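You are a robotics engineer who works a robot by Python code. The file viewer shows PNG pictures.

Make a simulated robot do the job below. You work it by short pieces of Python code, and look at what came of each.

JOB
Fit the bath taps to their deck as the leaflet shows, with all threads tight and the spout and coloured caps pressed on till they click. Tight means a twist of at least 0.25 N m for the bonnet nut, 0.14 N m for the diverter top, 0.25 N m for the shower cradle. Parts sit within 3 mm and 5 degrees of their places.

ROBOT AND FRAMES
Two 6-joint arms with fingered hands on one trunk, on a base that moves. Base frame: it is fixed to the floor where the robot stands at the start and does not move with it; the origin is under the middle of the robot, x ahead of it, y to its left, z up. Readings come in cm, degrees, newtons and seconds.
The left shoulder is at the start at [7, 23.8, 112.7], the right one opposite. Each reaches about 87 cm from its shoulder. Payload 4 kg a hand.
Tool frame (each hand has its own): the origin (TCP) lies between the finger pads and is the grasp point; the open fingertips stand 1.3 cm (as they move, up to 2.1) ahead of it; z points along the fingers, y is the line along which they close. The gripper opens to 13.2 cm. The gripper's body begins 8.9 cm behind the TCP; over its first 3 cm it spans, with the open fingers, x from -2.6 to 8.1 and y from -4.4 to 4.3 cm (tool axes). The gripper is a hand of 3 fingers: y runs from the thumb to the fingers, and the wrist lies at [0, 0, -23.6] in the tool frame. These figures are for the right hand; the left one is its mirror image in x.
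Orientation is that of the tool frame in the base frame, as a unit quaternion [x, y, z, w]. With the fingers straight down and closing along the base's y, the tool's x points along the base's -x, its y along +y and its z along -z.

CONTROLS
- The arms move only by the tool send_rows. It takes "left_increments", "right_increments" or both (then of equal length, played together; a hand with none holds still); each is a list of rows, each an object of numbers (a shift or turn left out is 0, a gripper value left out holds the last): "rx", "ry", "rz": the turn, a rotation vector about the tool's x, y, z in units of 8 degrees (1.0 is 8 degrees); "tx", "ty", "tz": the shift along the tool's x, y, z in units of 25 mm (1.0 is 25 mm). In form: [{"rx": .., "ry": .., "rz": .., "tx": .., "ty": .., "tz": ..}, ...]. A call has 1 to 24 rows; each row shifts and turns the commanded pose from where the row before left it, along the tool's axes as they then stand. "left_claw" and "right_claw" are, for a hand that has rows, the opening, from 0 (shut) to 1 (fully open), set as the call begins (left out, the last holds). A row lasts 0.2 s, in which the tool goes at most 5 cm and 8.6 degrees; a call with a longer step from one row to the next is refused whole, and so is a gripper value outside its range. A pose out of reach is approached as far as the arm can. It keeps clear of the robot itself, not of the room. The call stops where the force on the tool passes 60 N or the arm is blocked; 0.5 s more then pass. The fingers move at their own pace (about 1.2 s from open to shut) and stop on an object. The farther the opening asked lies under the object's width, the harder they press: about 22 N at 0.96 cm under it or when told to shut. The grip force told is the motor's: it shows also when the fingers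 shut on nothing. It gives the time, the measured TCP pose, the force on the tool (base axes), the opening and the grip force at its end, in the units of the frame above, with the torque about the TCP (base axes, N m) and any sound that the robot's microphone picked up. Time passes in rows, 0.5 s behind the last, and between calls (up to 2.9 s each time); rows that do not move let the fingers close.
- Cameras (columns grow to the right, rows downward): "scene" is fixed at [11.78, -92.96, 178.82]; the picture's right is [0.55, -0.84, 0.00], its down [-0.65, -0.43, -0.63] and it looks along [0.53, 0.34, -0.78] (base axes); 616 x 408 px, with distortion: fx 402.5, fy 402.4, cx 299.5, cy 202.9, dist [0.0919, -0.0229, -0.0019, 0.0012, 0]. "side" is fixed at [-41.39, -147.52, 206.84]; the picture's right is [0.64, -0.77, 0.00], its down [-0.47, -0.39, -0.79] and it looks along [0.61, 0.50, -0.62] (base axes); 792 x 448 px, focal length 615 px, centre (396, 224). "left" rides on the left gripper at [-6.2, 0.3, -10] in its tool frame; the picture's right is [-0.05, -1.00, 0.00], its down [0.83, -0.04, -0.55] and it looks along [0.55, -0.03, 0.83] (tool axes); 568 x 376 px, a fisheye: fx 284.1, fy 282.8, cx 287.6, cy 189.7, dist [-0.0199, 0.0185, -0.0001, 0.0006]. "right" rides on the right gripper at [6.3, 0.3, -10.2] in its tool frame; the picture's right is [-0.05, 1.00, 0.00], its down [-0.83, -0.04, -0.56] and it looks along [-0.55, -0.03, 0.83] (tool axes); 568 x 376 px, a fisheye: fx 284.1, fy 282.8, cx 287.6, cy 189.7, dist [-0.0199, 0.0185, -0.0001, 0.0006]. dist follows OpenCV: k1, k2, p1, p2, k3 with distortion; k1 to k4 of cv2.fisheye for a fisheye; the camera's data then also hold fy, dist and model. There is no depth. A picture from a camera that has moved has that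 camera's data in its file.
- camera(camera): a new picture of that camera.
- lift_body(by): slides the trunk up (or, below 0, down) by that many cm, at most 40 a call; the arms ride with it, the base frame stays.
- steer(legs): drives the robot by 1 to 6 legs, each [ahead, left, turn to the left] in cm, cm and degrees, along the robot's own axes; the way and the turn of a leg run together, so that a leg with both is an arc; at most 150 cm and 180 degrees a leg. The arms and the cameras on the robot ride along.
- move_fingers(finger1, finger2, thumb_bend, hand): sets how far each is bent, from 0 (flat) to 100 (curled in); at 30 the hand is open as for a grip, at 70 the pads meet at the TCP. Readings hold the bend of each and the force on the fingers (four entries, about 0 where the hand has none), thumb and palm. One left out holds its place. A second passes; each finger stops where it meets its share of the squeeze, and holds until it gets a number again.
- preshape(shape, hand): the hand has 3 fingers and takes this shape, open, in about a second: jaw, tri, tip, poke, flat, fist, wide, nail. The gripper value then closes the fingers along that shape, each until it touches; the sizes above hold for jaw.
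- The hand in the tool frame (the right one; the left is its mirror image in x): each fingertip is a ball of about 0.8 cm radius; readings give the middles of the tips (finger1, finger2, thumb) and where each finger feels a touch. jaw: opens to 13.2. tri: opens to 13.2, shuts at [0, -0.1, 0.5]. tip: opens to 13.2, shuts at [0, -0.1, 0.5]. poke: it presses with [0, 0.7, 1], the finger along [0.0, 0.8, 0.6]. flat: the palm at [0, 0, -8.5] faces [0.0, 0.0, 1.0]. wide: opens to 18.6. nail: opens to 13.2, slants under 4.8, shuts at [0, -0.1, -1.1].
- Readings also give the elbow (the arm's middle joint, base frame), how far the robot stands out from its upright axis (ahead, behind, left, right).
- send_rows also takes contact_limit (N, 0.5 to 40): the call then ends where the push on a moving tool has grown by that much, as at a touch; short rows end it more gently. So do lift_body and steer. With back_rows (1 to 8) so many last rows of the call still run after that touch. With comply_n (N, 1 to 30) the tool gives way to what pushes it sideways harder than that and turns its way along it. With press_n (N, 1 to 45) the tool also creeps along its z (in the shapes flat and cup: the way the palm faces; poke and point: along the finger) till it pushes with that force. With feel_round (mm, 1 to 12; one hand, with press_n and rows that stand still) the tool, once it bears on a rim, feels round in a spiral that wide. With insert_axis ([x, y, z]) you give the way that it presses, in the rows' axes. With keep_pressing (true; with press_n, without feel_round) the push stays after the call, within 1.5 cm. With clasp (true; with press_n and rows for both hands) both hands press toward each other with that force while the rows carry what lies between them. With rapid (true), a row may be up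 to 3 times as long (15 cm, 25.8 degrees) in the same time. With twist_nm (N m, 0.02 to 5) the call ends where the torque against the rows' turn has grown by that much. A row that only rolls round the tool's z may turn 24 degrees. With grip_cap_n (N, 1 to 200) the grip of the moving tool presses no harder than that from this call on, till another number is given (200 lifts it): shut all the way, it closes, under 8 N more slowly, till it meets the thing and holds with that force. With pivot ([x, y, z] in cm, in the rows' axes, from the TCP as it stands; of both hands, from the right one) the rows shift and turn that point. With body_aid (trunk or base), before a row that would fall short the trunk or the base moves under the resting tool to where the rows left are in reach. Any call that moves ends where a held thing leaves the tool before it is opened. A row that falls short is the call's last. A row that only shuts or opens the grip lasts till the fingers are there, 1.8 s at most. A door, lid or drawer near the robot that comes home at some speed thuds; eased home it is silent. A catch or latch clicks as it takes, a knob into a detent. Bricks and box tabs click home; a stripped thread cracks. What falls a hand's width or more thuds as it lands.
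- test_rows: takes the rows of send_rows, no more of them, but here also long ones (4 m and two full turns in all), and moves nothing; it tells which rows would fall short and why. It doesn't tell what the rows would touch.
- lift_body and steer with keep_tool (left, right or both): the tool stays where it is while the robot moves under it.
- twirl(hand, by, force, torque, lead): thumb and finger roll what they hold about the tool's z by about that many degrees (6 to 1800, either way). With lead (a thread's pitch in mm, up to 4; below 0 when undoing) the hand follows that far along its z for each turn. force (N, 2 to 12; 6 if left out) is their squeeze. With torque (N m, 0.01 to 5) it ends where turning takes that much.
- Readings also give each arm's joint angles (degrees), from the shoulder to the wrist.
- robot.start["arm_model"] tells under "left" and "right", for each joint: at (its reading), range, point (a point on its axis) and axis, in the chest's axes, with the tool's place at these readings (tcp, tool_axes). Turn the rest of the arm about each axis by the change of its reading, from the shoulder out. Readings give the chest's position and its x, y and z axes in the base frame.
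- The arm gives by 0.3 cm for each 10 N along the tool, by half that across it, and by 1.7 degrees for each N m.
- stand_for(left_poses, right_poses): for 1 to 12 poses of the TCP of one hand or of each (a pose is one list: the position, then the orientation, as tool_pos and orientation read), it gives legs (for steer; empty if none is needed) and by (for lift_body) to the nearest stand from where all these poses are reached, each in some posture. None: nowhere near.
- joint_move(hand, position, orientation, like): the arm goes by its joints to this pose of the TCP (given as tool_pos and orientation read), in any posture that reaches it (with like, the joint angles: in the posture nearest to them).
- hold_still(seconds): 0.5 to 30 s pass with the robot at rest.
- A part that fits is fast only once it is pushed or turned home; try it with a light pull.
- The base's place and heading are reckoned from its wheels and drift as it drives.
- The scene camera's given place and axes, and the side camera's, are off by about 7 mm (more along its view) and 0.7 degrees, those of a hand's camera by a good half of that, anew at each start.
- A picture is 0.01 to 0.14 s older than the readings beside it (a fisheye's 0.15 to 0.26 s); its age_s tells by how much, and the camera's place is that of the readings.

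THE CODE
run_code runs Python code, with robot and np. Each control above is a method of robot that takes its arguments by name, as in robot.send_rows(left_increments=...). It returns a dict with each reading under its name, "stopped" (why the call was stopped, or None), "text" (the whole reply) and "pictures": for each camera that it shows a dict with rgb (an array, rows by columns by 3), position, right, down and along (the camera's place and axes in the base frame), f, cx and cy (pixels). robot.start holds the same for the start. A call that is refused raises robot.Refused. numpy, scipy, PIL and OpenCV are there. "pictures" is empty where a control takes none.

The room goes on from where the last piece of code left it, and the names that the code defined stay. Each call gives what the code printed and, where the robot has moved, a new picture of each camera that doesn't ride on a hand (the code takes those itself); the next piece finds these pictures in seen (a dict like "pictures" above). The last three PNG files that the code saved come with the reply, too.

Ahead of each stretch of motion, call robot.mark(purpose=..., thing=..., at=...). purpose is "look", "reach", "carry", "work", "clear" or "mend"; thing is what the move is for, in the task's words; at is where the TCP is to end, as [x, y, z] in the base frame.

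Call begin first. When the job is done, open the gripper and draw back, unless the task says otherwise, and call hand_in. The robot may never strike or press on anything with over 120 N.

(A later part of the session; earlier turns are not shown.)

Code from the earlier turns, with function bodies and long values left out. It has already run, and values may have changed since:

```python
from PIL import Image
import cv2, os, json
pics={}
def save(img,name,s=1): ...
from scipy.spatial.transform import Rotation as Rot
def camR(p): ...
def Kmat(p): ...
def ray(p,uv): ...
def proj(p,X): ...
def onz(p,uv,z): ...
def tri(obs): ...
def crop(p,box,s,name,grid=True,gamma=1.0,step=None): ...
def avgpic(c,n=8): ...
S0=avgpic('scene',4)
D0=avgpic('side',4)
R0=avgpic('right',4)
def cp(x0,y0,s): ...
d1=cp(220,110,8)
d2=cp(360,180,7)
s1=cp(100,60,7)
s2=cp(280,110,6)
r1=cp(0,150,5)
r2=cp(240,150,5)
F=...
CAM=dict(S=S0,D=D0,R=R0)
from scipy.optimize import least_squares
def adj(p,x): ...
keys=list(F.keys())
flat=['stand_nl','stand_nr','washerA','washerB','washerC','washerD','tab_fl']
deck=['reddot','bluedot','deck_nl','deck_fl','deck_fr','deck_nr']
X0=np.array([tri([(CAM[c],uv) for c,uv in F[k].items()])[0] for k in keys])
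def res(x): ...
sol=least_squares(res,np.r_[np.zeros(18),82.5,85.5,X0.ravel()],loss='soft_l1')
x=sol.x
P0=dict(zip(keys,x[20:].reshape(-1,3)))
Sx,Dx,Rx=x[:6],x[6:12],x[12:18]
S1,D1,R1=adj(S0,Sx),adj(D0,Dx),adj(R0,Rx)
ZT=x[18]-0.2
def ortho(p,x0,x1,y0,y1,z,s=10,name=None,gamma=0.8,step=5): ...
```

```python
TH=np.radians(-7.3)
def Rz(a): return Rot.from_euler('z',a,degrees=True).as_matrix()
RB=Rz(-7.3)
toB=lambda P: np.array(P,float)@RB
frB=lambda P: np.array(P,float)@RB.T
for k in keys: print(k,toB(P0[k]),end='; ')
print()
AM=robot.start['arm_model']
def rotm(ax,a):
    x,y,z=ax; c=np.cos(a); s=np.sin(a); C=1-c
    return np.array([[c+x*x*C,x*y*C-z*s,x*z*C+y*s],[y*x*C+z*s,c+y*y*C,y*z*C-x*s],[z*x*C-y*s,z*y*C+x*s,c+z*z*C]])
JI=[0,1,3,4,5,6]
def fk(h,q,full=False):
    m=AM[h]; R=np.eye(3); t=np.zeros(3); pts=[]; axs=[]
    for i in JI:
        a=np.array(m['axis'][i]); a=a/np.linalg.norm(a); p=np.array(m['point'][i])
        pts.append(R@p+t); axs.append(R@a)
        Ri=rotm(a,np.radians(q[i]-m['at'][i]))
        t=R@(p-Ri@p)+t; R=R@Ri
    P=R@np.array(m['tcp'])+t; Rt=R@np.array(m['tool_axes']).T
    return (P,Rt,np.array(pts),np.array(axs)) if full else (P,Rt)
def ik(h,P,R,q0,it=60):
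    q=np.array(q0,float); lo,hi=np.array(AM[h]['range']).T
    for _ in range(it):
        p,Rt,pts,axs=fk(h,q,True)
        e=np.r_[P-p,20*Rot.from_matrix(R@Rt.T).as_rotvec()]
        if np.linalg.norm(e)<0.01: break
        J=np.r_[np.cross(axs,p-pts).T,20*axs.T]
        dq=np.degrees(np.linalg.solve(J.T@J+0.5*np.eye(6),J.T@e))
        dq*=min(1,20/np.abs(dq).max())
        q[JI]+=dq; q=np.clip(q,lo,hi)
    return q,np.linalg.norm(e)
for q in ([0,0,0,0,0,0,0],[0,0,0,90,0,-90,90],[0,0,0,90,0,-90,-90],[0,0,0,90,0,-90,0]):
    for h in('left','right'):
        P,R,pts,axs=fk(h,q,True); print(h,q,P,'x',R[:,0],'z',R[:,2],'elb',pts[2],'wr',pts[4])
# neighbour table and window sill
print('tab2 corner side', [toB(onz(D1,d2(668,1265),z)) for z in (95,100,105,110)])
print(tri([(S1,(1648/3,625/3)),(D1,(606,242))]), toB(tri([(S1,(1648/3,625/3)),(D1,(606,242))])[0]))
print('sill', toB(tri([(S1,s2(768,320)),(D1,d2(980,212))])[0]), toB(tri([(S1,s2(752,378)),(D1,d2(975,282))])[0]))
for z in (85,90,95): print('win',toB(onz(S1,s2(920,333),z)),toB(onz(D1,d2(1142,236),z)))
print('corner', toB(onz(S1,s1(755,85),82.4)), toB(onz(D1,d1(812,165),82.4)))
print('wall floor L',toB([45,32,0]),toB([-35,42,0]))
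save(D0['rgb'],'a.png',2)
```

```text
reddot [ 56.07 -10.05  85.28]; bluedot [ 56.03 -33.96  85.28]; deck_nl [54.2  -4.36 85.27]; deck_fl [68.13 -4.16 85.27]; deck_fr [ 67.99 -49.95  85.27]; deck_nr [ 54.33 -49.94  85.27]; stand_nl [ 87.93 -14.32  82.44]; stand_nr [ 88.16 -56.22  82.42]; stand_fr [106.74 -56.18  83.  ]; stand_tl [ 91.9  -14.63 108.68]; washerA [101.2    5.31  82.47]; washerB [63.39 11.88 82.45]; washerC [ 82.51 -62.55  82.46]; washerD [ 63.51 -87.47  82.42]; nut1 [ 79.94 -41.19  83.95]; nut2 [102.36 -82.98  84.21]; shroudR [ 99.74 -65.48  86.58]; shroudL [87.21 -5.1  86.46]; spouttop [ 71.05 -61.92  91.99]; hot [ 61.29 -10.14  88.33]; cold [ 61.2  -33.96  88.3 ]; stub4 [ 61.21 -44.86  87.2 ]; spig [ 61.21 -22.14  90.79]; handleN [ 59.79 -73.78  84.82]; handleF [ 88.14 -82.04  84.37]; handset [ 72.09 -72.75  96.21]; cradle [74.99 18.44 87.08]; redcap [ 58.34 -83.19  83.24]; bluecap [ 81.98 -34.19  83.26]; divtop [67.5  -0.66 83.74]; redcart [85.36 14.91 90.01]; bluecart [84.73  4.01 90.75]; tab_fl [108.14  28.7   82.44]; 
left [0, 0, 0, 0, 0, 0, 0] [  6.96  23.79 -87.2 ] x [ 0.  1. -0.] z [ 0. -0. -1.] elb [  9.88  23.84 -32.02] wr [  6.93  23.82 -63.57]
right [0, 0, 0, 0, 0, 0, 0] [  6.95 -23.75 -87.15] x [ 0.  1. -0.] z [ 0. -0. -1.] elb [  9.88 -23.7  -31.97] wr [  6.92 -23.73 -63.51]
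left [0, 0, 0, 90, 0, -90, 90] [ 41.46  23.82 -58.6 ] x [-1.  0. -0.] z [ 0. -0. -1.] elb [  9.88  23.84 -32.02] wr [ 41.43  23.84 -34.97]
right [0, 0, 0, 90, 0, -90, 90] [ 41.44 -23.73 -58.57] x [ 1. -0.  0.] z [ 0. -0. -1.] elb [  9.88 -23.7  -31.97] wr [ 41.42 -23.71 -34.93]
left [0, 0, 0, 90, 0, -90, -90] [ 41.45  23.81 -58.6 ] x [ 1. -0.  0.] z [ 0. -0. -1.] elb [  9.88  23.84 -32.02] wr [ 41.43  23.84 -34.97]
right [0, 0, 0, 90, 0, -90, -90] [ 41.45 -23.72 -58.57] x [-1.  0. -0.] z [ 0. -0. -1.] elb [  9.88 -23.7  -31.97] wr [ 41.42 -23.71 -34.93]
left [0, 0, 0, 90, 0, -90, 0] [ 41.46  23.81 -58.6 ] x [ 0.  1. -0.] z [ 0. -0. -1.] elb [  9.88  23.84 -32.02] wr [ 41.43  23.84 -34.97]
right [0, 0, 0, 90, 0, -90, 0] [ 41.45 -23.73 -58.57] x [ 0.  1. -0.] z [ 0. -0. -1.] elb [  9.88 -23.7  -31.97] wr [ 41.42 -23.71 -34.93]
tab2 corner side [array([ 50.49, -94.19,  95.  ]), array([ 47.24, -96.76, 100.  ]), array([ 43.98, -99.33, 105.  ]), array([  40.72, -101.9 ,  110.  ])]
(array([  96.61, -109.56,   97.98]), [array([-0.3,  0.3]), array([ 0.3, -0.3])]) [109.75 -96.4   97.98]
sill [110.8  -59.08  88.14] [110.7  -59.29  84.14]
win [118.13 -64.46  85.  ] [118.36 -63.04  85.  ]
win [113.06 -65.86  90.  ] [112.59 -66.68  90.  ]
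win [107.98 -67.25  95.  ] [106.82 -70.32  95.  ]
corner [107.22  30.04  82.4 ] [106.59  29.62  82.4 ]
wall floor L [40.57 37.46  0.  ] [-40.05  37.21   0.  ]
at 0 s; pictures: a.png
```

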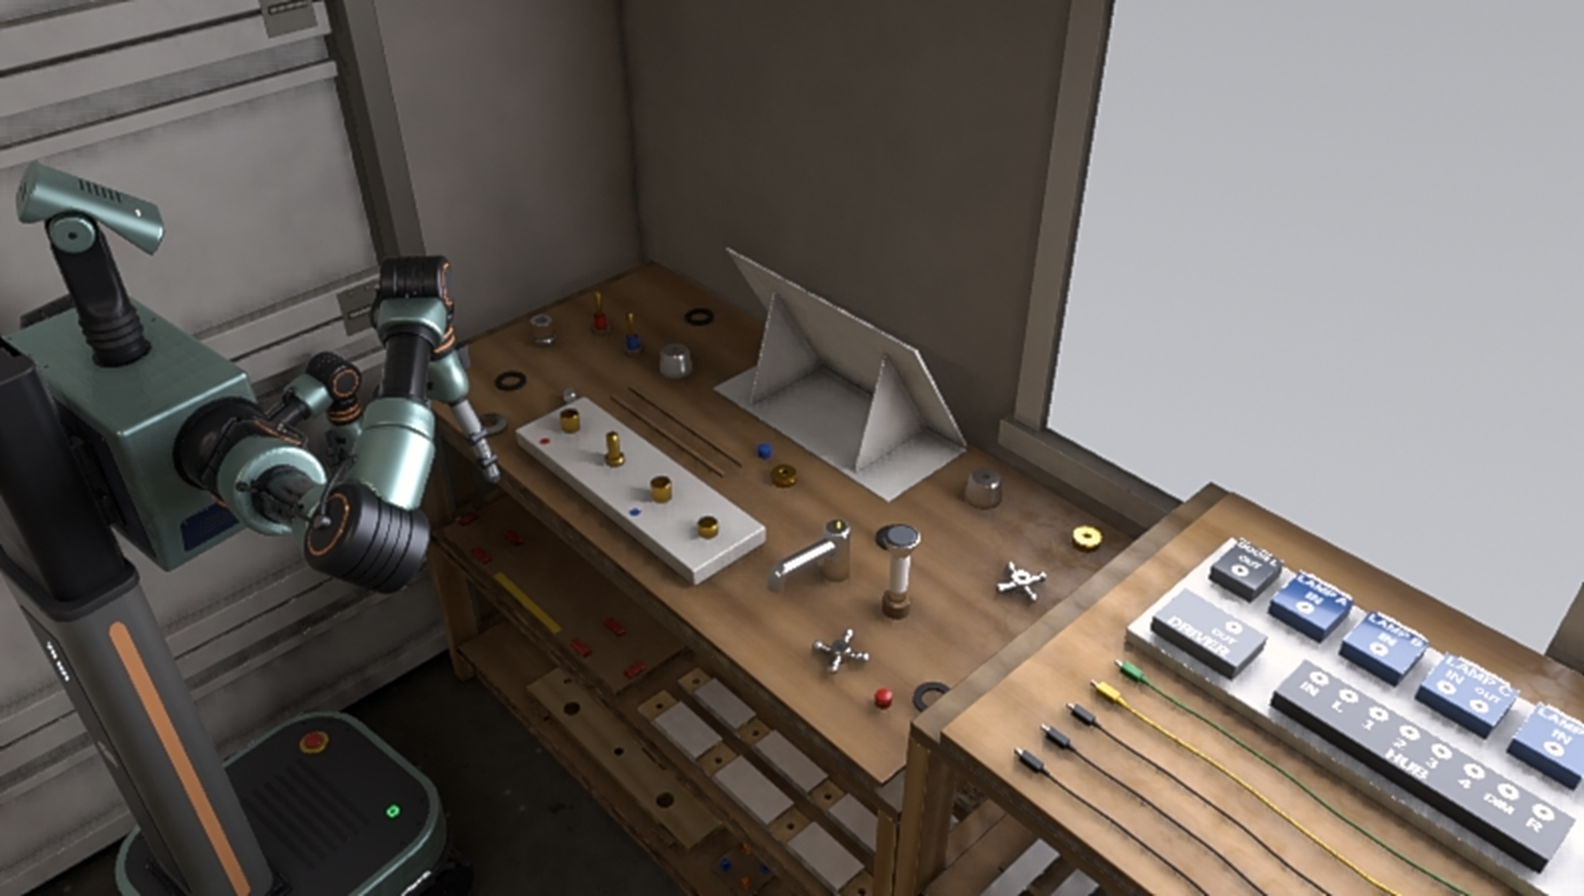

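```python
def wrap(a): return (np.array(a)+180)%360-180
def aik(h,W,zdir):
    # analytic position IK for wrist W (chest frame); returns list of (J1,J2,J4,J5,J6)
    s=1 if h=='left' else -1
    d=np.array(W)-np.array([6.9,s*23.78,0.05]); a,l,hh=d[0],s*d[1],d[2]
    U=np.array([2.97,-32.05]); Fv=np.array([-2.96,-31.55])
    lu,lf=np.linalg.norm(U),np.linalg.norm(Fv); r2=d@d
    c=(r2-lu**2-lf**2)/(2*lu*lf)
    if abs(c)>1: return []
    e=np.arccos(c)+np.arctan2(2.97,32.05)+np.arctan2(2.96,31.55)
    f=np.array([Fv[0]*np.cos(e)-Fv[1]*np.sin(e),Fv[0]*np.sin(e)+Fv[1]*np.cos(e)])
    X,Z=U+f; Z=-Z; out=[]
    if abs(l)>abs(Z): return []
    b=np.arcsin(l/Z)
    for j2 in (b,np.pi-b):
        j1=np.arctan2(hh,a)-np.arctan2(-Z*np.cos(j2),X)
        j1=np.radians(wrap(np.degrees(j1)-50)+50)
        R=rotm([0,-1,0],j1)@rotm([s,0,0],j2)@rotm([0,-1,0],e)
        z=R.T@np.array(zdir)
        j6=np.arccos(np.clip(-z[2],-1,1))
        out.append((np.degrees(j1),float(wrap(np.degrees(j2)-60)+60),np.degrees(e),np.degrees(j6),z))
    return out
def ok(h,W,m=4):
    for j1,j2,j4,j6,z in aik(h,W,[0,0,-1]):
        if -66+m<j1<170-m and -23+m<j2<147-m and 22<j4<144-m and j6<115-m and abs(j2-90)>8: return True
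    return False
PB={k:toB(v) for k,v in P0.items()}
PB['ring']=toB([53.6,-3.2,82.5]); PB['spout']=PB['spouttop']
items=['hot','spig','cold','stub4','washerA','washerB','washerC','washerD','nut1','nut2','shroudL','shroudR','spout','handleN','handleF','handset','cradle','redcap','bluecap','divtop','redcart','bluecart','ring']
def reach(h,u,v,phi,zs,k):
    zz=(87,106) if k in items[:4] else ((95,100) if k=='handset' else (83,90))
    for z in zz:
        W=(np.r_[PB[k][:2]-[u,v],z+23.6-zs])@Rz(phi)
        if not ok(h,W): return False
    return True
def umax(phi):
    c,s=abs(np.cos(np.radians(phi))),abs(np.sin(np.radians(phi)))
    return 48-3-(19.5*c+18*s+4)
out=[]
for phi in range(-90,91,10):
    u=umax(phi)
    for v in range(-75,5,3):
        for zs in range(110,150,5):
            Rr={k for k in items if reach('right',u,v,phi,zs,k)}; L={k for k in items if reach('left',u,v,phi,zs,k)}
            good=(Rr if set(items[:4])<=Rr else set())|(L if set(items[:4])<=L else set())
            out.append((len(good),len(Rr|L),phi,round(u,1),v,zs,set(items)-good,Rr,L))
out.sort(key=lambda t:-t[0])
for o in out[:25]: print(o[:7])
out.sort(key=lambda t:-t[1])
for o in out[:10]: print(o[:6],set(items)-o[7]-o[8],'R deck',[k for k in items[:4] if k in o[7]],'L deck',[k for k in items[:4] if k in o[8]])
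```

```text
herD', 'handleF', 'cold', 'shroudR', 'redcap', 'washerB', 'bluecap', 'nut1', 'handleN', 'stub4', 'divtop', 'spout', 'washerC', 'shroudL', 'cradle', 'bluecart', 'washerA', 'hot', 'nut2', 'handset', 'spig', 'redcart'})
(0, 1, -90, np.float64(23.0), -75, 125, {'ring', 'washerD', 'handleF', 'cold', 'shroudR', 'redcap', 'washerB', 'bluecap', 'nut1', 'handleN', 'stub4', 'divtop', 'spout', 'washerC', 'shroudL', 'cradle', 'bluecart', 'washerA', 'hot', 'nut2', 'handset', 'spig', 'redcart'})
(0, 1, -90, np.float64(23.0), -75, 130, {'ring', 'washerD', 'handleF', 'cold', 'shroudR', 'redcap', 'washerB', 'bluecap', 'nut1', 'handleN', 'stub4', 'divtop', 'spout', 'washerC', 'shroudL', 'cradle', 'bluecart', 'washerA', 'hot', 'nut2', 'handset', 'spig', 'redcart'})
(0, 1, -90, np.float64(23.0), -75, 135, {'ring', 'washerD', 'handleF', 'cold', 'shroudR', 'redcap', 'washerB', 'bluecap', 'nut1', 'handleN', 'stub4', 'divtop', 'spout', 'washerC', 'shroudL', 'cradle', 'bluecart', 'washerA', 'hot', 'nut2', 'handset', 'spig', 'redcart'})
(0, 0, -90, np.float64(23.0), -75, 140, {'ring', 'washerD', 'handleF', 'cold', 'shroudR', 'redcap', 'washerB', 'bluecap', 'nut1', 'handleN', 'stub4', 'divtop', 'spout', 'washerC', 'shroudL', 'cradle', 'bluecart', 'washerA', 'hot', 'nut2', 'handset', 'spig', 'redcart'})
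(0, 0, -90, np.float64(23.0), -75, 145, {'ring', 'washerD', 'handleF', 'cold', 'shroudR', 'redcap', 'washerB', 'bluecap', 'nut1', 'handleN', 'stub4', 'divtop', 'spout', 'washerC', 'shroudL', 'cradle', 'bluecart', 'washerA', 'hot', 'nut2', 'handset', 'spig', 'redcart'})
(0, 0, -90, np.float64(23.0), -72, 110, {'ring', 'washerD', 'handleF', 'cold', 'shroudR', 'redcap', 'washerB', 'bluecap', 'nut1', 'handleN', 'stub4', 'divtop', 'spout', 'washerC', 'shroudL', 'cradle', 'bluecart', 'washerA', 'hot', 'nut2', 'handset', 'spig', 'redcart'})
(0, 0, -90, np.float64(23.0), -72, 115, {'ring', 'washerD', 'handleF', 'cold', 'shroudR', 'redcap', 'washerB', 'bluecap', 'nut1', 'handleN', 'stub4', 'divtop', 'spout', 'washerC', 'shroudL', 'cradle', 'bluecart', 'washerA', 'hot', 'nut2', 'handset', 'spig', 'redcart'})
(0, 1, -90, np.float64(23.0), -72, 120, {'ring', 'washerD', 'handleF', 'cold', 'shroudR', 'redcap', 'washerB', 'bluecap', 'nut1', 'handleN', 'stub4', 'divtop', 'spout', 'washerC', 'shroudL', 'cradle', 'bluecart', 'washerA', 'hot', 'nut2', 'handset', 'spig', 'redcart'})
(0, 1, -90, np.float64(23.0), -72, 125, {'ring', 'washerD', 'handleF', 'cold', 'shroudR', 'redcap', 'washerB', 'bluecap', 'nut1', 'handleN', 'stub4', 'divtop', 'spout', 'washerC', 'shroudL', 'cradle', 'bluecart', 'washerA', 'hot', 'nut2', 'handset', 'spig', 'redcart'})
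(0, 1, -90, np.float64(23.0), -72, 130, {'ring', 'washerD', 'handleF', 'cold', 'shroudR', 'redcap', 'washerB', 'bluecap', 'nut1', 'handleN', 'stub4', 'divtop', 'spout', 'washerC', 'shroudL', 'cradle', 'bluecart', 'washerA', 'hot', 'nut2', 'handset', 'spig', 'redcart'})
(0, 0, -90, np.float64(23.0), -72, 135, {'ring', 'washerD', 'handleF', 'cold', 'shroudR', 'redcap', 'washerB', 'bluecap', 'nut1', 'handleN', 'stub4', 'divtop', 'spout', 'washerC', 'shroudL', 'cradle', 'bluecart', 'washerA', 'hot', 'nut2', 'handset', 'spig', 'redcart'})
(0, 0, -90, np.float64(23.0), -72, 140, {'ring', 'washerD', 'handleF', 'cold', 'shroudR', 'redcap', 'washerB', 'bluecap', 'nut1', 'handleN', 'stub4', 'divtop', 'spout', 'washerC', 'shroudL', 'cradle', 'bluecart', 'washerA', 'hot', 'nut2', 'handset', 'spig', 'redcart'})
(0, 2, -90, np.float64(23.0), -72, 145, {'ring', 'washerD', 'handleF', 'cold', 'shroudR', 'redcap', 'washerB', 'bluecap', 'nut1', 'handleN', 'stub4', 'divtop', 'spout', 'washerC', 'shroudL', 'cradle', 'bluecart', 'washerA', 'hot', 'nut2', 'handset', 'spig', 'redcart'})
(0, 0, -90, np.float64(23.0), -69, 110, {'ring', 'washerD', 'handleF', 'cold', 'shroudR', 'redcap', 'washerB', 'bluecap', 'nut1', 'handleN', 'stub4', 'divtop', 'spout', 'washerC', 'shroudL', 'cradle', 'bluecart', 'washerA', 'hot', 'nut2', 'handset', 'spig', 'redcart'})
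(0, 0, -90, np.float64(23.0), -69, 115, {'ring', 'washerD', 'handleF', 'cold', 'shroudR', 'redcap', 'washerB', 'bluecap', 'nut1', 'handleN', 'stub4', 'divtop', 'spout', 'washerC', 'shroudL', 'cradle', 'bluecart', 'washerA', 'hot', 'nut2', 'handset', 'spig', 'redcart'})
(0, 1, -90, np.float64(23.0), -69, 120, {'ring', 'washerD', 'handleF', 'cold', 'shroudR', 'redcap', 'washerB', 'bluecap', 'nut1', 'handleN', 'stub4', 'divtop', 'spout', 'washerC', 'shroudL', 'cradle', 'bluecart', 'washerA', 'hot', 'nut2', 'handset', 'spig', 'redcart'})
(0, 1, -90, np.float64(23.0), -69, 125, {'ring', 'washerD', 'handleF', 'cold', 'shroudR', 'redcap', 'washerB', 'bluecap', 'nut1', 'handleN', 'stub4', 'divtop', 'spout', 'washerC', 'shroudL', 'cradle', 'bluecart', 'washerA', 'hot', 'nut2', 'handset', 'spig', 'redcart'})
(0, 1, -90, np.float64(23.0), -69, 130, {'ring', 'washerD', 'handleF', 'cold', 'shroudR', 'redcap', 'washerB', 'bluecap', 'nut1', 'handleN', 'stub4', 'divtop', 'spout', 'washerC', 'shroudL', 'cradle', 'bluecart', 'washerA', 'hot', 'nut2', 'handset', 'spig', 'redcart'})
(0, 1, -90, np.float64(23.0), -69, 135, {'ring', 'washerD', 'handleF', 'cold', 'shroudR', 'redcap', 'washerB', 'bluecap', 'nut1', 'handleN', 'stub4', 'divtop', 'spout', 'washerC', 'shroudL', 'cradle', 'bluecart', 'washerA', 'hot', 'nut2', 'handset', 'spig', 'redcart'})
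(0, 0, -90, np.float64(23.0), -69, 140, {'ring', 'washerD', 'handleF', 'cold', 'shroudR', 'redcap', 'washerB', 'bluecap', 'nut1', 'handleN', 'stub4', 'divtop', 'spout', 'washerC', 'shroudL', 'cradle', 'bluecart', 'washerA', 'hot', 'nut2', 'handset', 'spig', 'redcart'})
(0, 2, -90, np.float64(23.0), -69, 145, {'ring', 'washerD', 'handleF', 'cold', 'shroudR', 'redcap', 'washerB', 'bluecap', 'nut1', 'handleN', 'stub4', 'divtop', 'spout', 'washerC', 'shroudL', 'cradle', 'bluecart', 'washerA', 'hot', 'nut2', 'handset', 'spig', 'redcart'})
(0, 0, -90, np.float64(23.0), -66, 110, {'ring', 'washerD', 'handleF', 'cold', 'shroudR', 'redcap', 'washerB', 'bluecap', 'nut1', 'handleN', 'stub4', 'divtop', 'spout', 'washerC', 'shroudL', 'cradle', 'bluecart', 'washerA', 'hot', 'nut2', 'handset', 'spig', 'redcart'})
(0, 11, -20, np.float64(16.5), -30, 130) {'ring', 'stub4', 'washerC', 'handleF', 'cold', 'shroudR', 'washerA', 'nut2', 'washerB', 'spig', 'redcart', 'handleN'} R deck [] L deck ['hot']
(0, 11, -10, np.float64(18.7), -24, 130) {'stub4', 'bluecap', 'washerC', 'handleF', 'nut2', 'cold', 'shroudR', 'washerA', 'hot', 'divtop', 'handset', 'spig'} R deck [] L deck []
(0, 11, 0, np.float64(21.5), -27, 135) {'stub4', 'nut2', 'handleF', 'shroudL', 'cold', 'shroudR', 'washerA', 'hot', 'divtop', 'handset', 'spig', 'redcart'} R deck [] L deck []
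(0, 11, 0, np.float64(21.5), -24, 135) {'ring', 'stub4', 'nut2', 'handleF', 'shroudL', 'cold', 'shroudR', 'washerA', 'hot', 'divtop', 'redcart', 'spig'} R deck [] L deck []
(0, 10, -20, np.float64(16.5), -33, 130) {'ring', 'stub4', 'washerC', 'handleF', 'cold', 'shroudR', 'washerA', 'hot', 'nut2', 'washerB', 'spig', 'redcart', 'handleN'} R deck [] L deck []
(0, 10, -20, np.float64(16.5), -33, 135) {'ring', 'washerD', 'stub4', 'washerC', 'handleF', 'cold', 'shroudR', 'washerA', 'hot', 'nut2', 'washerB', 'spig', 'redcart'} R deck [] L deck []
(0, 10, -20, np.float64(16.5), -30, 135) {'ring', 'washerD', 'stub4', 'washerC', 'handleF', 'cold', 'shroudR', 'washerA', 'nut2', 'washerB', 'spig', 'redcart', 'nut1'} R deck [] L deck ['hot']
(0, 10, -10, np.float64(18.7), -18, 130) {'ring', 'washerD', 'stub4', 'bluecap', 'washerC', 'handleF', 'nut2', 'cold', 'shroudR', 'washerA', 'hot', 'divtop', 'spig'} R deck [] L deck []
(0, 10, 0, np.float64(21.5), -33, 135) {'stub4', 'bluecap', 'handleF', 'shroudL', 'cold', 'bluecart', 'shroudR', 'washerA', 'hot', 'nut2', 'handset', 'spig', 'redcart'} R deck [] L deck []
(0, 10, 0, np.float64(21.5), -30, 140) {'stub4', 'bluecap', 'washerC', 'handleF', 'shroudL', 'cold', 'bluecart', 'shroudR', 'washerA', 'hot', 'nut2', 'redcart', 'spig'} R deck [] L deck []
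at 0 s; pictures: none, as the robot has not moved
```

```python
q=AM['right']['at']; P,R,pts,axs=fk('right',q,True)
print(q,[np.round(s[:4],1) for s in aik('right',pts[4],R[:,2])])
q=AM['left']['at']; P,R,pts,axs=fk('left',q,True)
print(q,[np.round(s[:4],1) for s in aik('left',pts[4],R[:,2])])
from PIL import ImageDraw
hs=[10,0,-5,-10,-15,-20,-25,-30,-35,-40]
im=Image.new('RGB',(5*330,2*420),'white'); d=ImageDraw.Draw(im)
for n,hh in enumerate(hs):
    ox,oy=(n%5)*330+100,(n//5)*420+210
    for a in range(-64,65,2):
        for l in range(-30,65,2):
            col=None
            for bi,(j1,j2,j4,j6,z) in enumerate(aik('right',[6.9+a,-23.78-l,hh],[0,0,-1])):
                if -63<j1<167 and -20<j2<144 and 18<j4<141 and j6<113:
                    col=((0,160,0) if j6<100 else (150,200,0)) if bi==0 else (col or (0,0,220))
                    if bi==0: break
            if col: d.rectangle([ox+l*3-3,oy-a*3-3,ox+l*3+2,oy-a*3+2],fill=col)
    for g in range(-60,61,20):
        d.line([(ox-90,oy-g*3),(ox+195,oy-g*3)],fill=(0,0,0) if g==0 else (190,190,190))
        if g>-30: d.line([(ox+g*3,oy-195),(ox+g*3,oy+195)],fill=(0,0,0) if g==0 else (190,190,190))
    d.text((ox-90,oy-205),'h=%d'%hh,fill=(200,0,0))
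im.save('a.png')
```

```text
[41.44, 107.05, 0.0, 131.65, -49.97, 110.38, 132.59] [array([ 57.8,  71.7, 131.7, 138.1]), array([ 41.1, 108.3, 131.7, 109.4])]
[3.43, 0.0, 0.0, 101.76, 0.0, -105.16, 90.0] [array([  3.4,   0.1, 101.7, 105.1]), array([-75.8, 179.9, 101.7,   2.4])]
at 0 s; pictures: a.png
```

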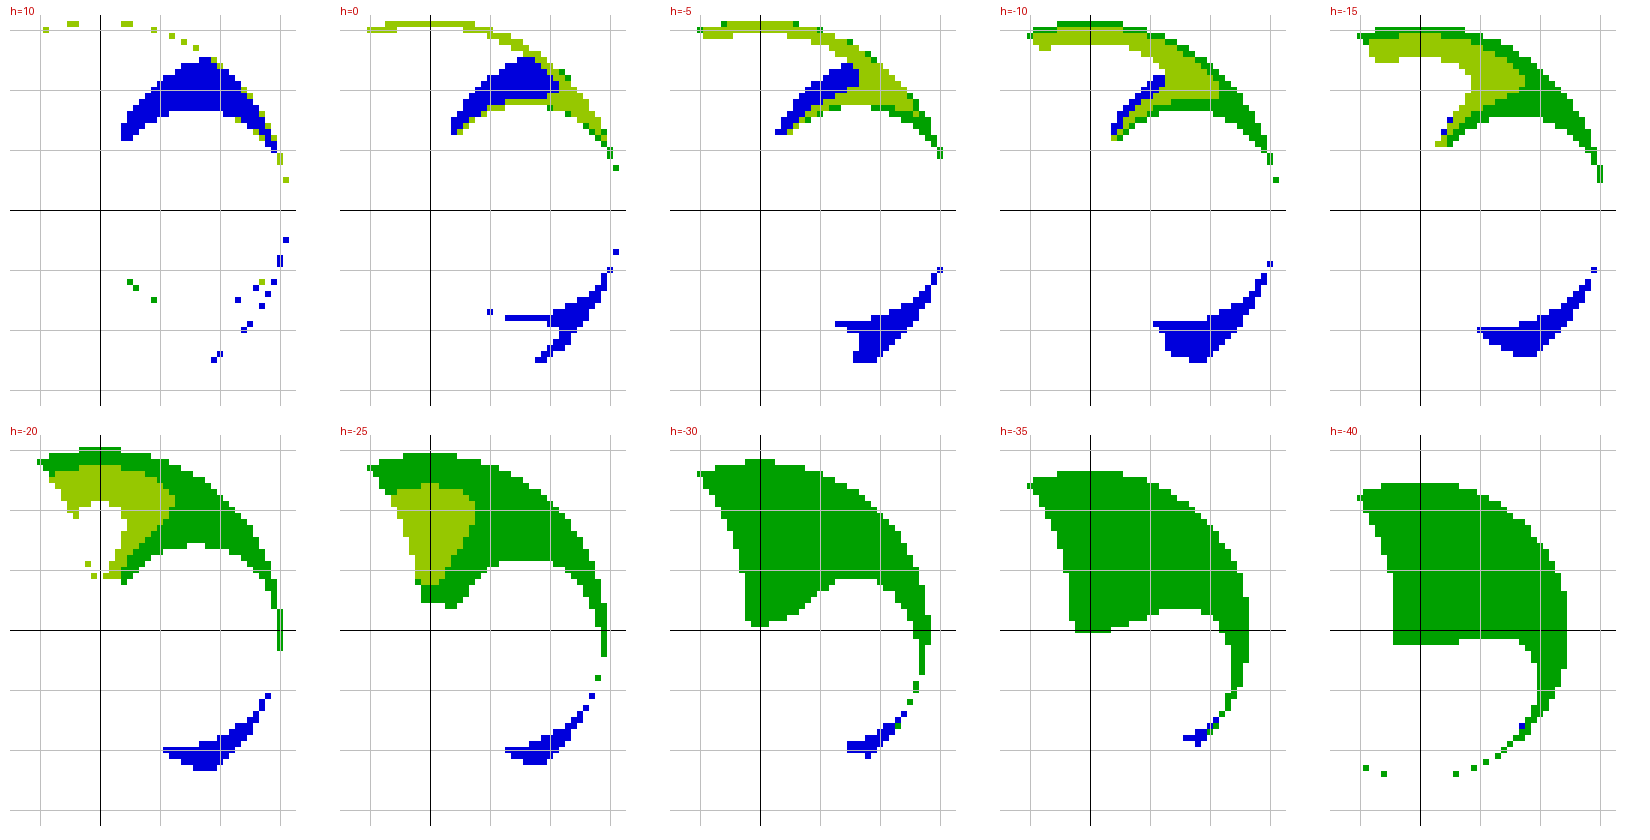

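```python
ortho(R1,-30,70,-170,50,0,6,'a.png',gamma=0.55,step=10)
ortho(D1,-30,100,-170,50,0,6,'b.png',gamma=0.55,step=10)
crop(R0,(0,0,300,170),5,'c.png',gamma=0.55)
```

```text
at 0 s; pictures: a.png, b.png, c.png
```

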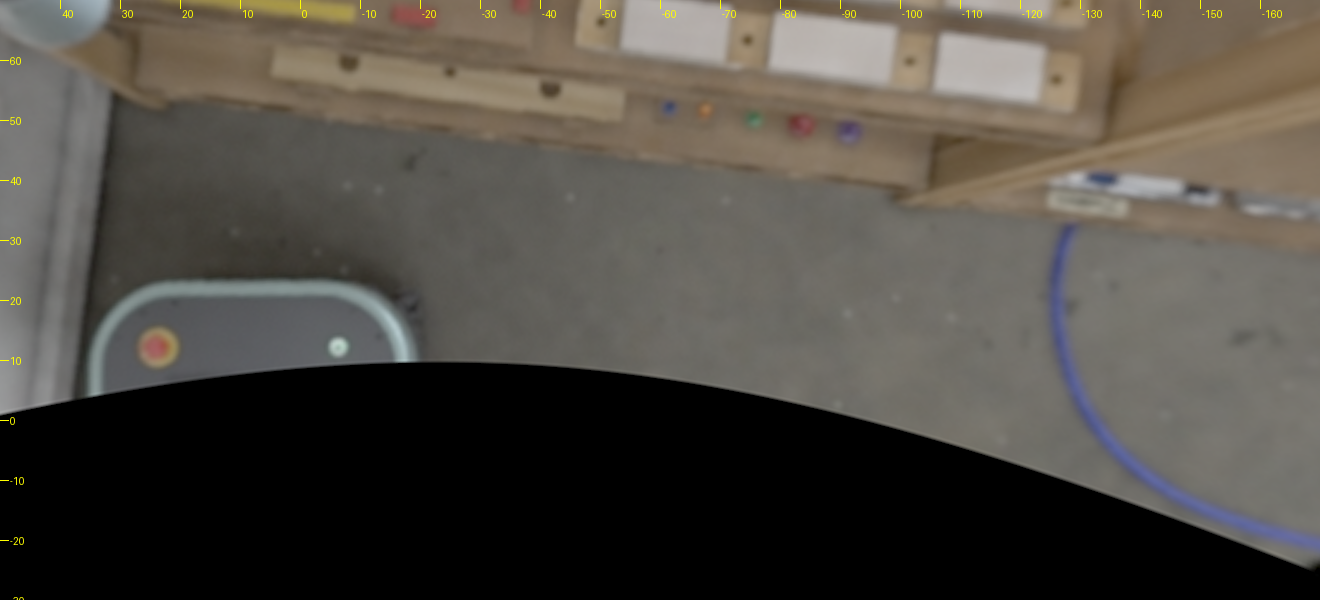

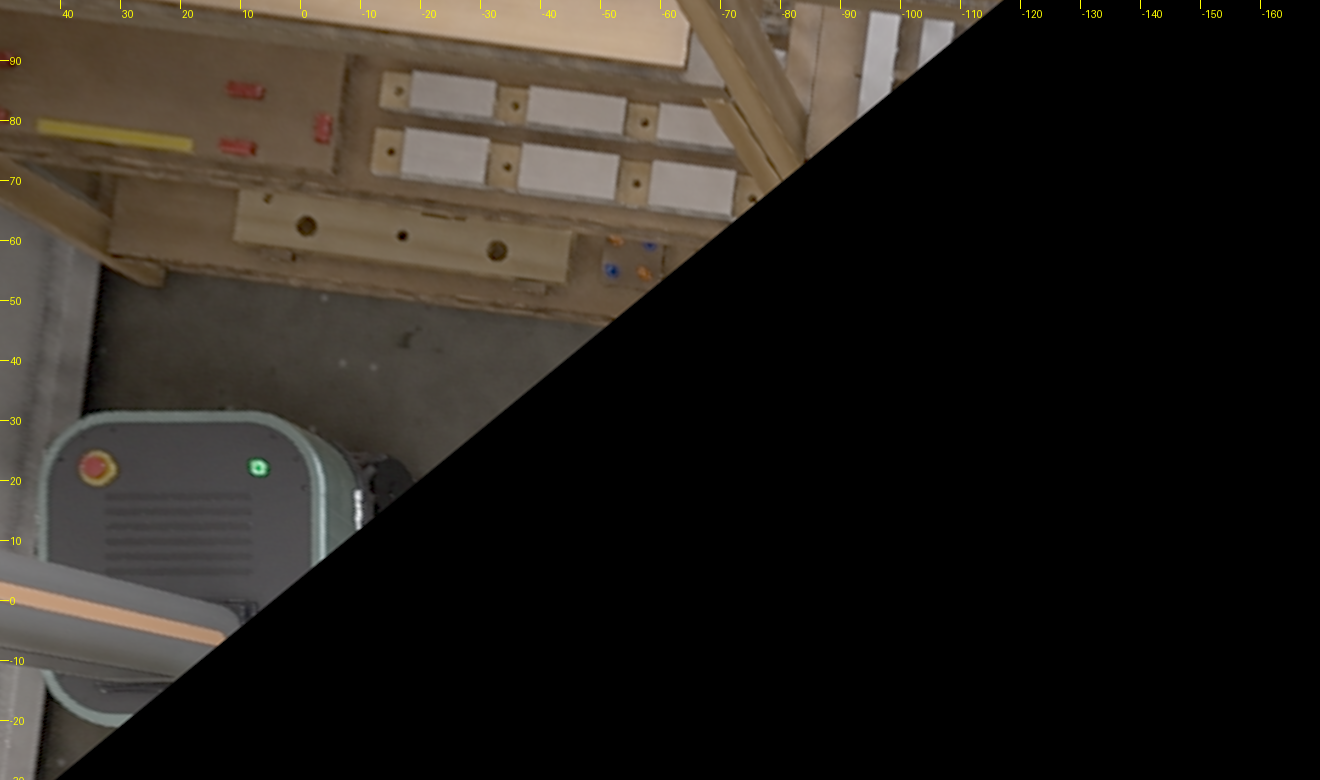

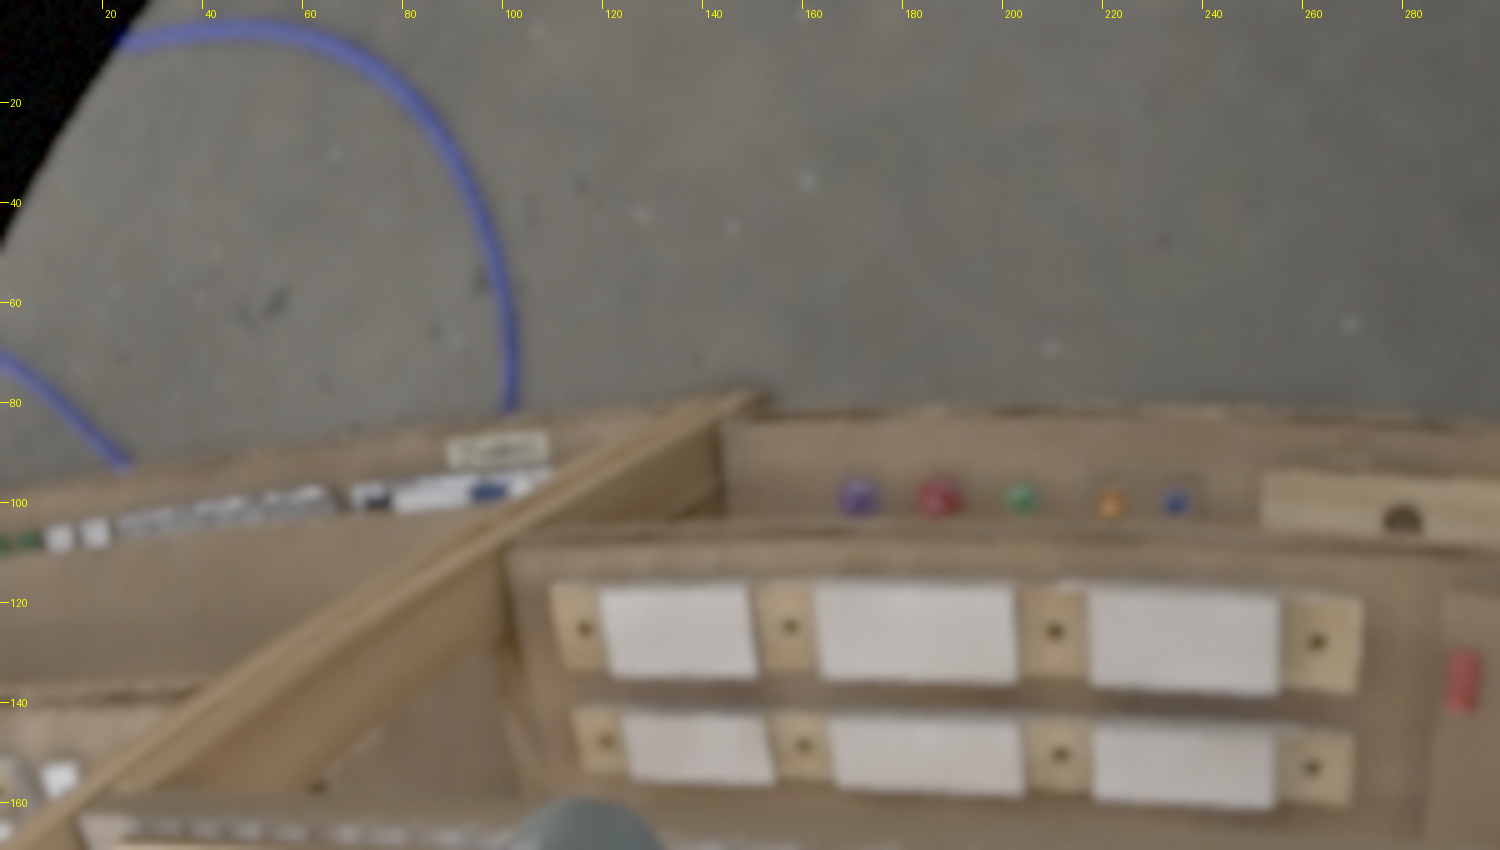

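```python
ST=robot.start
LOG=[]
def upd(r,show=True,tag=''):
    global ST
    ST=r; LOG.append({k:v for k,v in r.items() if k!='pictures'})
    if show: brief(r,tag)
    return r
def pose(r=None,h='right'):
    r=r or ST
    return toB(r[h+'_tool_pos']), RB.T@Rot.from_quat(r[h+'_orientation']).as_matrix()
def yawtilt(R): return np.degrees(np.arctan2(R[1,0],R[0,0])), np.degrees(np.arccos(np.clip(-R[2,2],-1,1)))
def basepose(r=None):
    r=r or ST; x,y,hd=r['robot x, y, heading']; p=toB([x,y,0]); return np.array([p[0],p[1],hd+7.3])
def brief(r,tag=''):
    P,R=pose(r); y,t=yawtilt(R)
    print(tag,'t%.1f'%r['time'],'P',P,'yaw %.1f tilt %.1f'%(y,t),'F',toB(r['right_contact_force']),'M',toB(r['right_moment']),'w',r['right_gripper_width'],'gf',r['right_finger_force'],'q',r['right_joint angles'],'base',basepose(r),'zc %.1f'%r['chest position'][2],'STOP:',r['stopped'])
    known=set(robot.start.keys())
    for k in r:
        if k not in known: print('   ',k,':',r[k])
def Rdown(yaw,tilt=0):
    # tool z down; tool x (camera side) heads to 'yaw' in the bench frame; tilt>0 swings the fingers toward the camera side
    return Rz(yaw)@np.diag([1.,-1,-1])@Rot.from_euler('y',tilt,degrees=True).as_matrix()
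def arc(p0,p1):
    d=(np.r_[np.array(p1[:2])-p0[:2],0]@Rz(p0[2]))[:2]; w=np.radians(p1[2]-p0[2])
    if abs(w)<1e-4: return [float(d[0]),float(d[1]),0.0]
    V=np.array([[np.sin(w),-(1-np.cos(w))],[1-np.cos(w),np.sin(w)]])/w
    t=np.linalg.solve(V,d); return [float(t[0]),float(t[1]),float(np.degrees(w))]
def simleg(p0,leg,n=20):
    out=[]
    for s in np.linspace(0,1,n+1)[1:]:
        w=np.radians(leg[2])*s; t=np.array(leg[:2])*s
        V=np.eye(2) if abs(w)<1e-6 else np.array([[np.sin(w),-(1-np.cos(w))],[1-np.cos(w),np.sin(w)]])/w
        out.append(np.r_[np.array(p0[:2])+(Rz(p0[2])@np.r_[V@t,0])[:2],p0[2]+np.degrees(w)])
    return out
p0=basepose(); p1=np.array([-4,-30,12]); p2=np.array([12,-66,80]); p3=np.array([23,-68,90])
legs=[arc(p0,p1),arc(p1,p2),arc(p2,p3)]; print(legs)
base_pts=np.array([[23.5,18,0],[20,22,0],[23.5,-18,0],[20,-22,0],[-23.5,18,0],[-20,22,0],[-23.5,-18,0],[-20,-22,0]])
hand_pts=np.array([[52,21,0],[52,27,0],[46,32,0],[46,15.5,0],[12,32,0]])
p=p0
for lg in legs:
    for p in simleg(p,lg,6):
        B=base_pts@Rz(p[2]).T+[p[0],p[1],0]; H=hand_pts@Rz(p[2]).T+[p[0],p[1],0]
        print(p,'base u max %.1f v %.1f..%.1f'%(B[:,0].max(),B[:,1].min(),B[:,1].max()),'hand u %.1f v %.1f'%(H[:,0].max(),H[:,1].max()))
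print(robot.start['text'][-300:])
```

```text
[[-9.194106151614719, -29.134350984453373, 4.7], [-15.686244659475738, -38.75175428891783, 68.0], [-1.034989374986572, -11.146595474908416, 10.0]]
[-0.69 -4.76  8.08] base u max 25.1 v -29.4..19.8 hand u 47.8 v 33.4
[-1.49 -9.79  8.87] base u max 24.5 v -34.6..15.0 hand u 46.7 v 28.9
[ -2.22 -14.83   9.65] base u max 24.0 v -39.9..10.2 hand u 45.5 v 24.4
[ -2.88 -19.88  10.43] base u max 23.5 v -45.1..5.4 hand u 44.5 v 19.9
[ -3.48 -24.94  11.22] base u max 23.1 v -50.4..0.5 hand u 43.4 v 15.4
[ -4. -30.  12.] base u max 22.7 v -55.7..-4.3 hand u 42.5 v 10.9
[ -4.53 -36.94  23.33] base u max 24.2 v -65.1..-8.8 hand u 34.9 v 10.7
[ -3.69 -43.84  34.67] base u max 25.9 v -73.3..-14.4 hand u 27.1 v 8.6
[ -1.5  -50.45  46.  ] base u max 28.2 v -80.1..-20.8 hand u 19.5 v 5.7
[  1.94 -56.49  57.33] base u max 31.3 v -86.0..-27.0 hand u 13.7 v 1.9
[  6.5  -61.75  68.67] base u max 34.3 v -90.2..-33.3 hand u 8.8 v -3.5
[ 12. -66.  80.] base u max 37.1 v -92.3..-39.7 hand u 4.7 v -10.1
[ 13.81 -66.47  81.67] base u max 38.5 v -92.3..-40.6 hand u 5.1 v -11.1
[ 15.63 -66.88  83.33] base u max 39.8 v -92.3..-41.4 hand u 5.6 v -12.1
[ 17.46 -67.24  85.  ] base u max 41.1 v -92.2..-42.3 hand u 6.0 v -13.1
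[ 19.3  -67.55  86.67] base u max 42.4 v -92.1..-43.0 hand u 6.5 v -14.1
[ 21.15 -67.8   88.33] base u max 43.7 v -91.8..-43.8 hand u 7.0 v -15.0
[ 23. -68.  90.] base u max 45.0 v -91.5..-44.5 hand u 7.5 v -16.0
 131.7, -50.0, 110.4, 132.6]
right_elbow: [3.12, -54.34, 121.57]
trunk travel left (down, up): [-57.3, 36.7]
robot x, y, heading: [0.21, 0.23, 0.0]
stands out: [52.0, 23.5, 32.0, 62.3]
chest position: [0.15, -0.05, 112.78]
chest axes: [[1.0, 0.0, -0.0014], [0.0, 1.0, 0.0009], [0.0014, -0.0009, 1.0]]
at 0 s; pictures: none, as the robot has not moved
```

```python
def mark(purpose,thing,atB): robot.mark(purpose=purpose,thing=thing,at=[float(v) for v in frB(atB)])
mark('look','leaflet',[100,-35,110])
r=upd(robot.steer(legs=legs)); print(r['text'][:200]); print(list(r['pictures'].keys()))
r=upd(robot.lift_body(by=31))
print(r['text'])
Rp=robot.camera(camera='right')['pictures']['right']; save(Rp['rgb'],'a.png',2)
```

```text
t6.5 P [ 59.19 -41.79 110.87] yaw -89.0 tilt 0.2 F [-0.56 -0.37  1.1 ] M [-0.01 -0.02  0.03] w 13.16 gf 0.1 q [41.5, 106.9, 0.0, 131.6, -50.0, 110.5, 132.7] base [ 22.87 -68.77  91.2 ] zc 112.7 STOP: None
    cut short : leg 2
time: 6.5
left_tool_pos: [-4.74, -25.27, 62.56]
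left_orientation: [-0.667, 0.745, 0.0, -0.001]
left_contact_force: [-0.2, -0.2, 0.8]
left_moment: [-0.01, -0.02, -0.06]
left_gripper_width: 13.17
left_f
[]
 t10.8 P [ 59.19 -41.85 141.74] yaw -89.0 tilt 0.2 F [ 0.21 -0.07  0.  ] M [ 0.   -0.01  0.  ] w 13.16 gf 0.0 q [41.4, 107.3, 0.0, 131.5, -49.8, 110.3, 132.4] base [ 22.88 -68.78  91.2 ] zc 143.6 STOP: None
time: 10.8
left_tool_pos: [-4.78, -25.25, 93.55]
left_orientation: [-0.667, 0.745, 0.0, -0.001]
left_contact_force: [0.0, 0.0, -0.6]
left_moment: [0.02, 0.03, 0.0]
left_gripper_width: 13.17
left_finger_force: 0.0
left_shape: jaw
left_bend: [30.0, 30.0, 30.0]
left_finger forces: [0.0, 0.0, 0.0, 0.0, 0.0, 0.0]
left_fingertips: [[-1.21, 7.39, 0.47], [1.22, 7.43, 0.49], [-0.02, -7.43, 0.38]]
left_joint angles: [3.5, -0.1, 0.0, 101.8, -0.1, -105.3, 90.0]
left_elbow: [-8.21, -56.48, 111.91]
right_tool_pos: [53.39, -49.03, 141.74]
right_orientation: [-0.667, 0.745, 0.0, -0.002]
right_contact_force: [0.2, -0.1, 0.0]
right_moment: [0.0, -0.01, 0.0]
right_gripper_width: 13.16
right_finger_force: 0.0
right_shape: jaw
right_bend: [30.0, 30.0, 30.0]
right_finger forces: [0.0, 0.0, 0.0, 0.0, 0.1, 0.1]
right_fingertips: [[1.25, 7.45, 0.53], [-1.2, 7.46, 0.49], [-0.05, -7.48, 0.44]]
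right_joint angles: [41.4, 107.3, 0.0, 131.5, -49.8, 110.3, 132.4]
right_elbow: [68.39, -73.85, 152.72]
trunk travel left (down, up): [-88.3, 5.7]
robot x, y, heading: [13.95, -71.13, 83.9]
stands out: [52.0, 24.6, 32.0, 62.3]
chest position: [14.29, -70.69, 143.56]
chest axes: [[0.109, 0.994, -0.0012], [-0.994, 0.109, 0.0006], [0.0007, 0.0011, 1.0]]
at 11 s; pictures: scene, side, a.png
```

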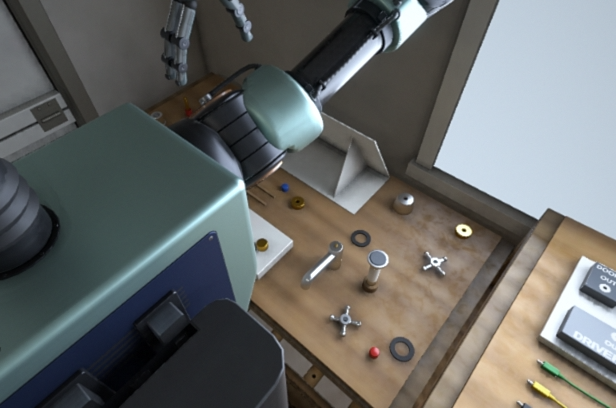

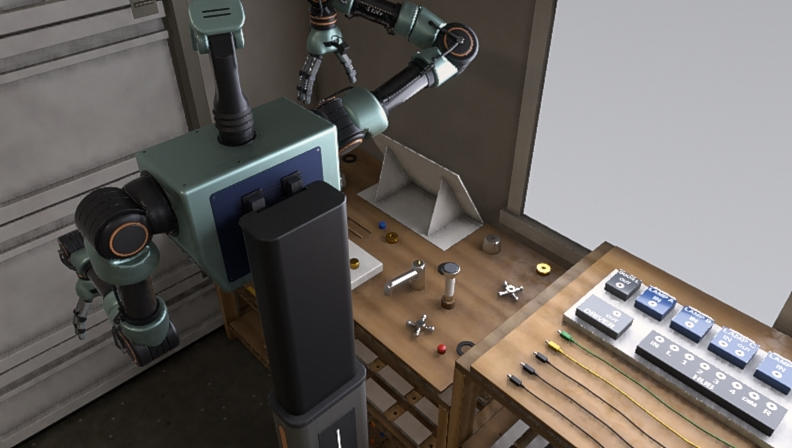

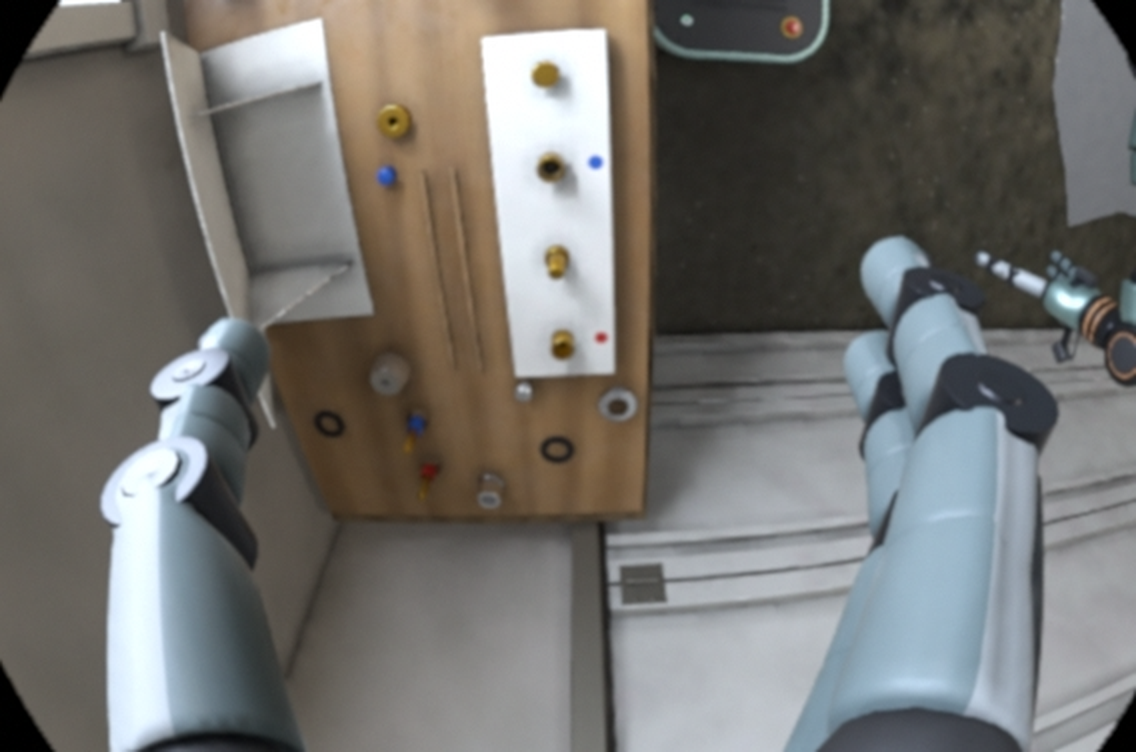

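```python
print([l for l in LOG[0]['text'].split('\n') if 'cut' in l or 'leg' in l])
def camB(p):
    q=dict(p)
    for k in('position','right','down','along'): q[k]=toB(p[k])
    return q
def shot(n=3,c='right'):
    ps=[robot.camera(camera=c)['pictures'][c] for _ in range(n)]
    p=camB(ps[-1]); p['rgb']=np.mean([q['rgb'].astype(np.float32) for q in ps],0); p['tool']=pose(); p['base']=basepose()
    return p
V1=shot(4)
SB,DB,RB0=camB(S1),camB(D1),camB(R1)
def overlay(p,pts,box,s,name,gamma=0.8,grid=True):
    im=crop(p,box,s,None,gamma=gamma,grid=grid); d=ImageDraw.Draw(im)
    for k,P in (pts.items() if isinstance(pts,dict) else enumerate(pts)):
        uv=proj(p,P); X=(uv[0]-box[0]+0.5)*s; Y=(uv[1]-box[1]+0.5)*s
        d.line([(X-5,Y),(X+5,Y)],fill=(0,255,0)); d.line([(X,Y-5),(X,Y+5)],fill=(0,255,0))
        if isinstance(k,str): d.text((X+6,Y+4),k,fill=(0,255,0))
    im.save(name)
overlay(V1,PB,(60,0,340,190),6,'a.png')
overlay(V1,PB,(100,150,340,376),6,'b.png',gamma=0.7)
```

```text
['cut short: leg 2']
at 11 s; pictures: a.png, b.png
```

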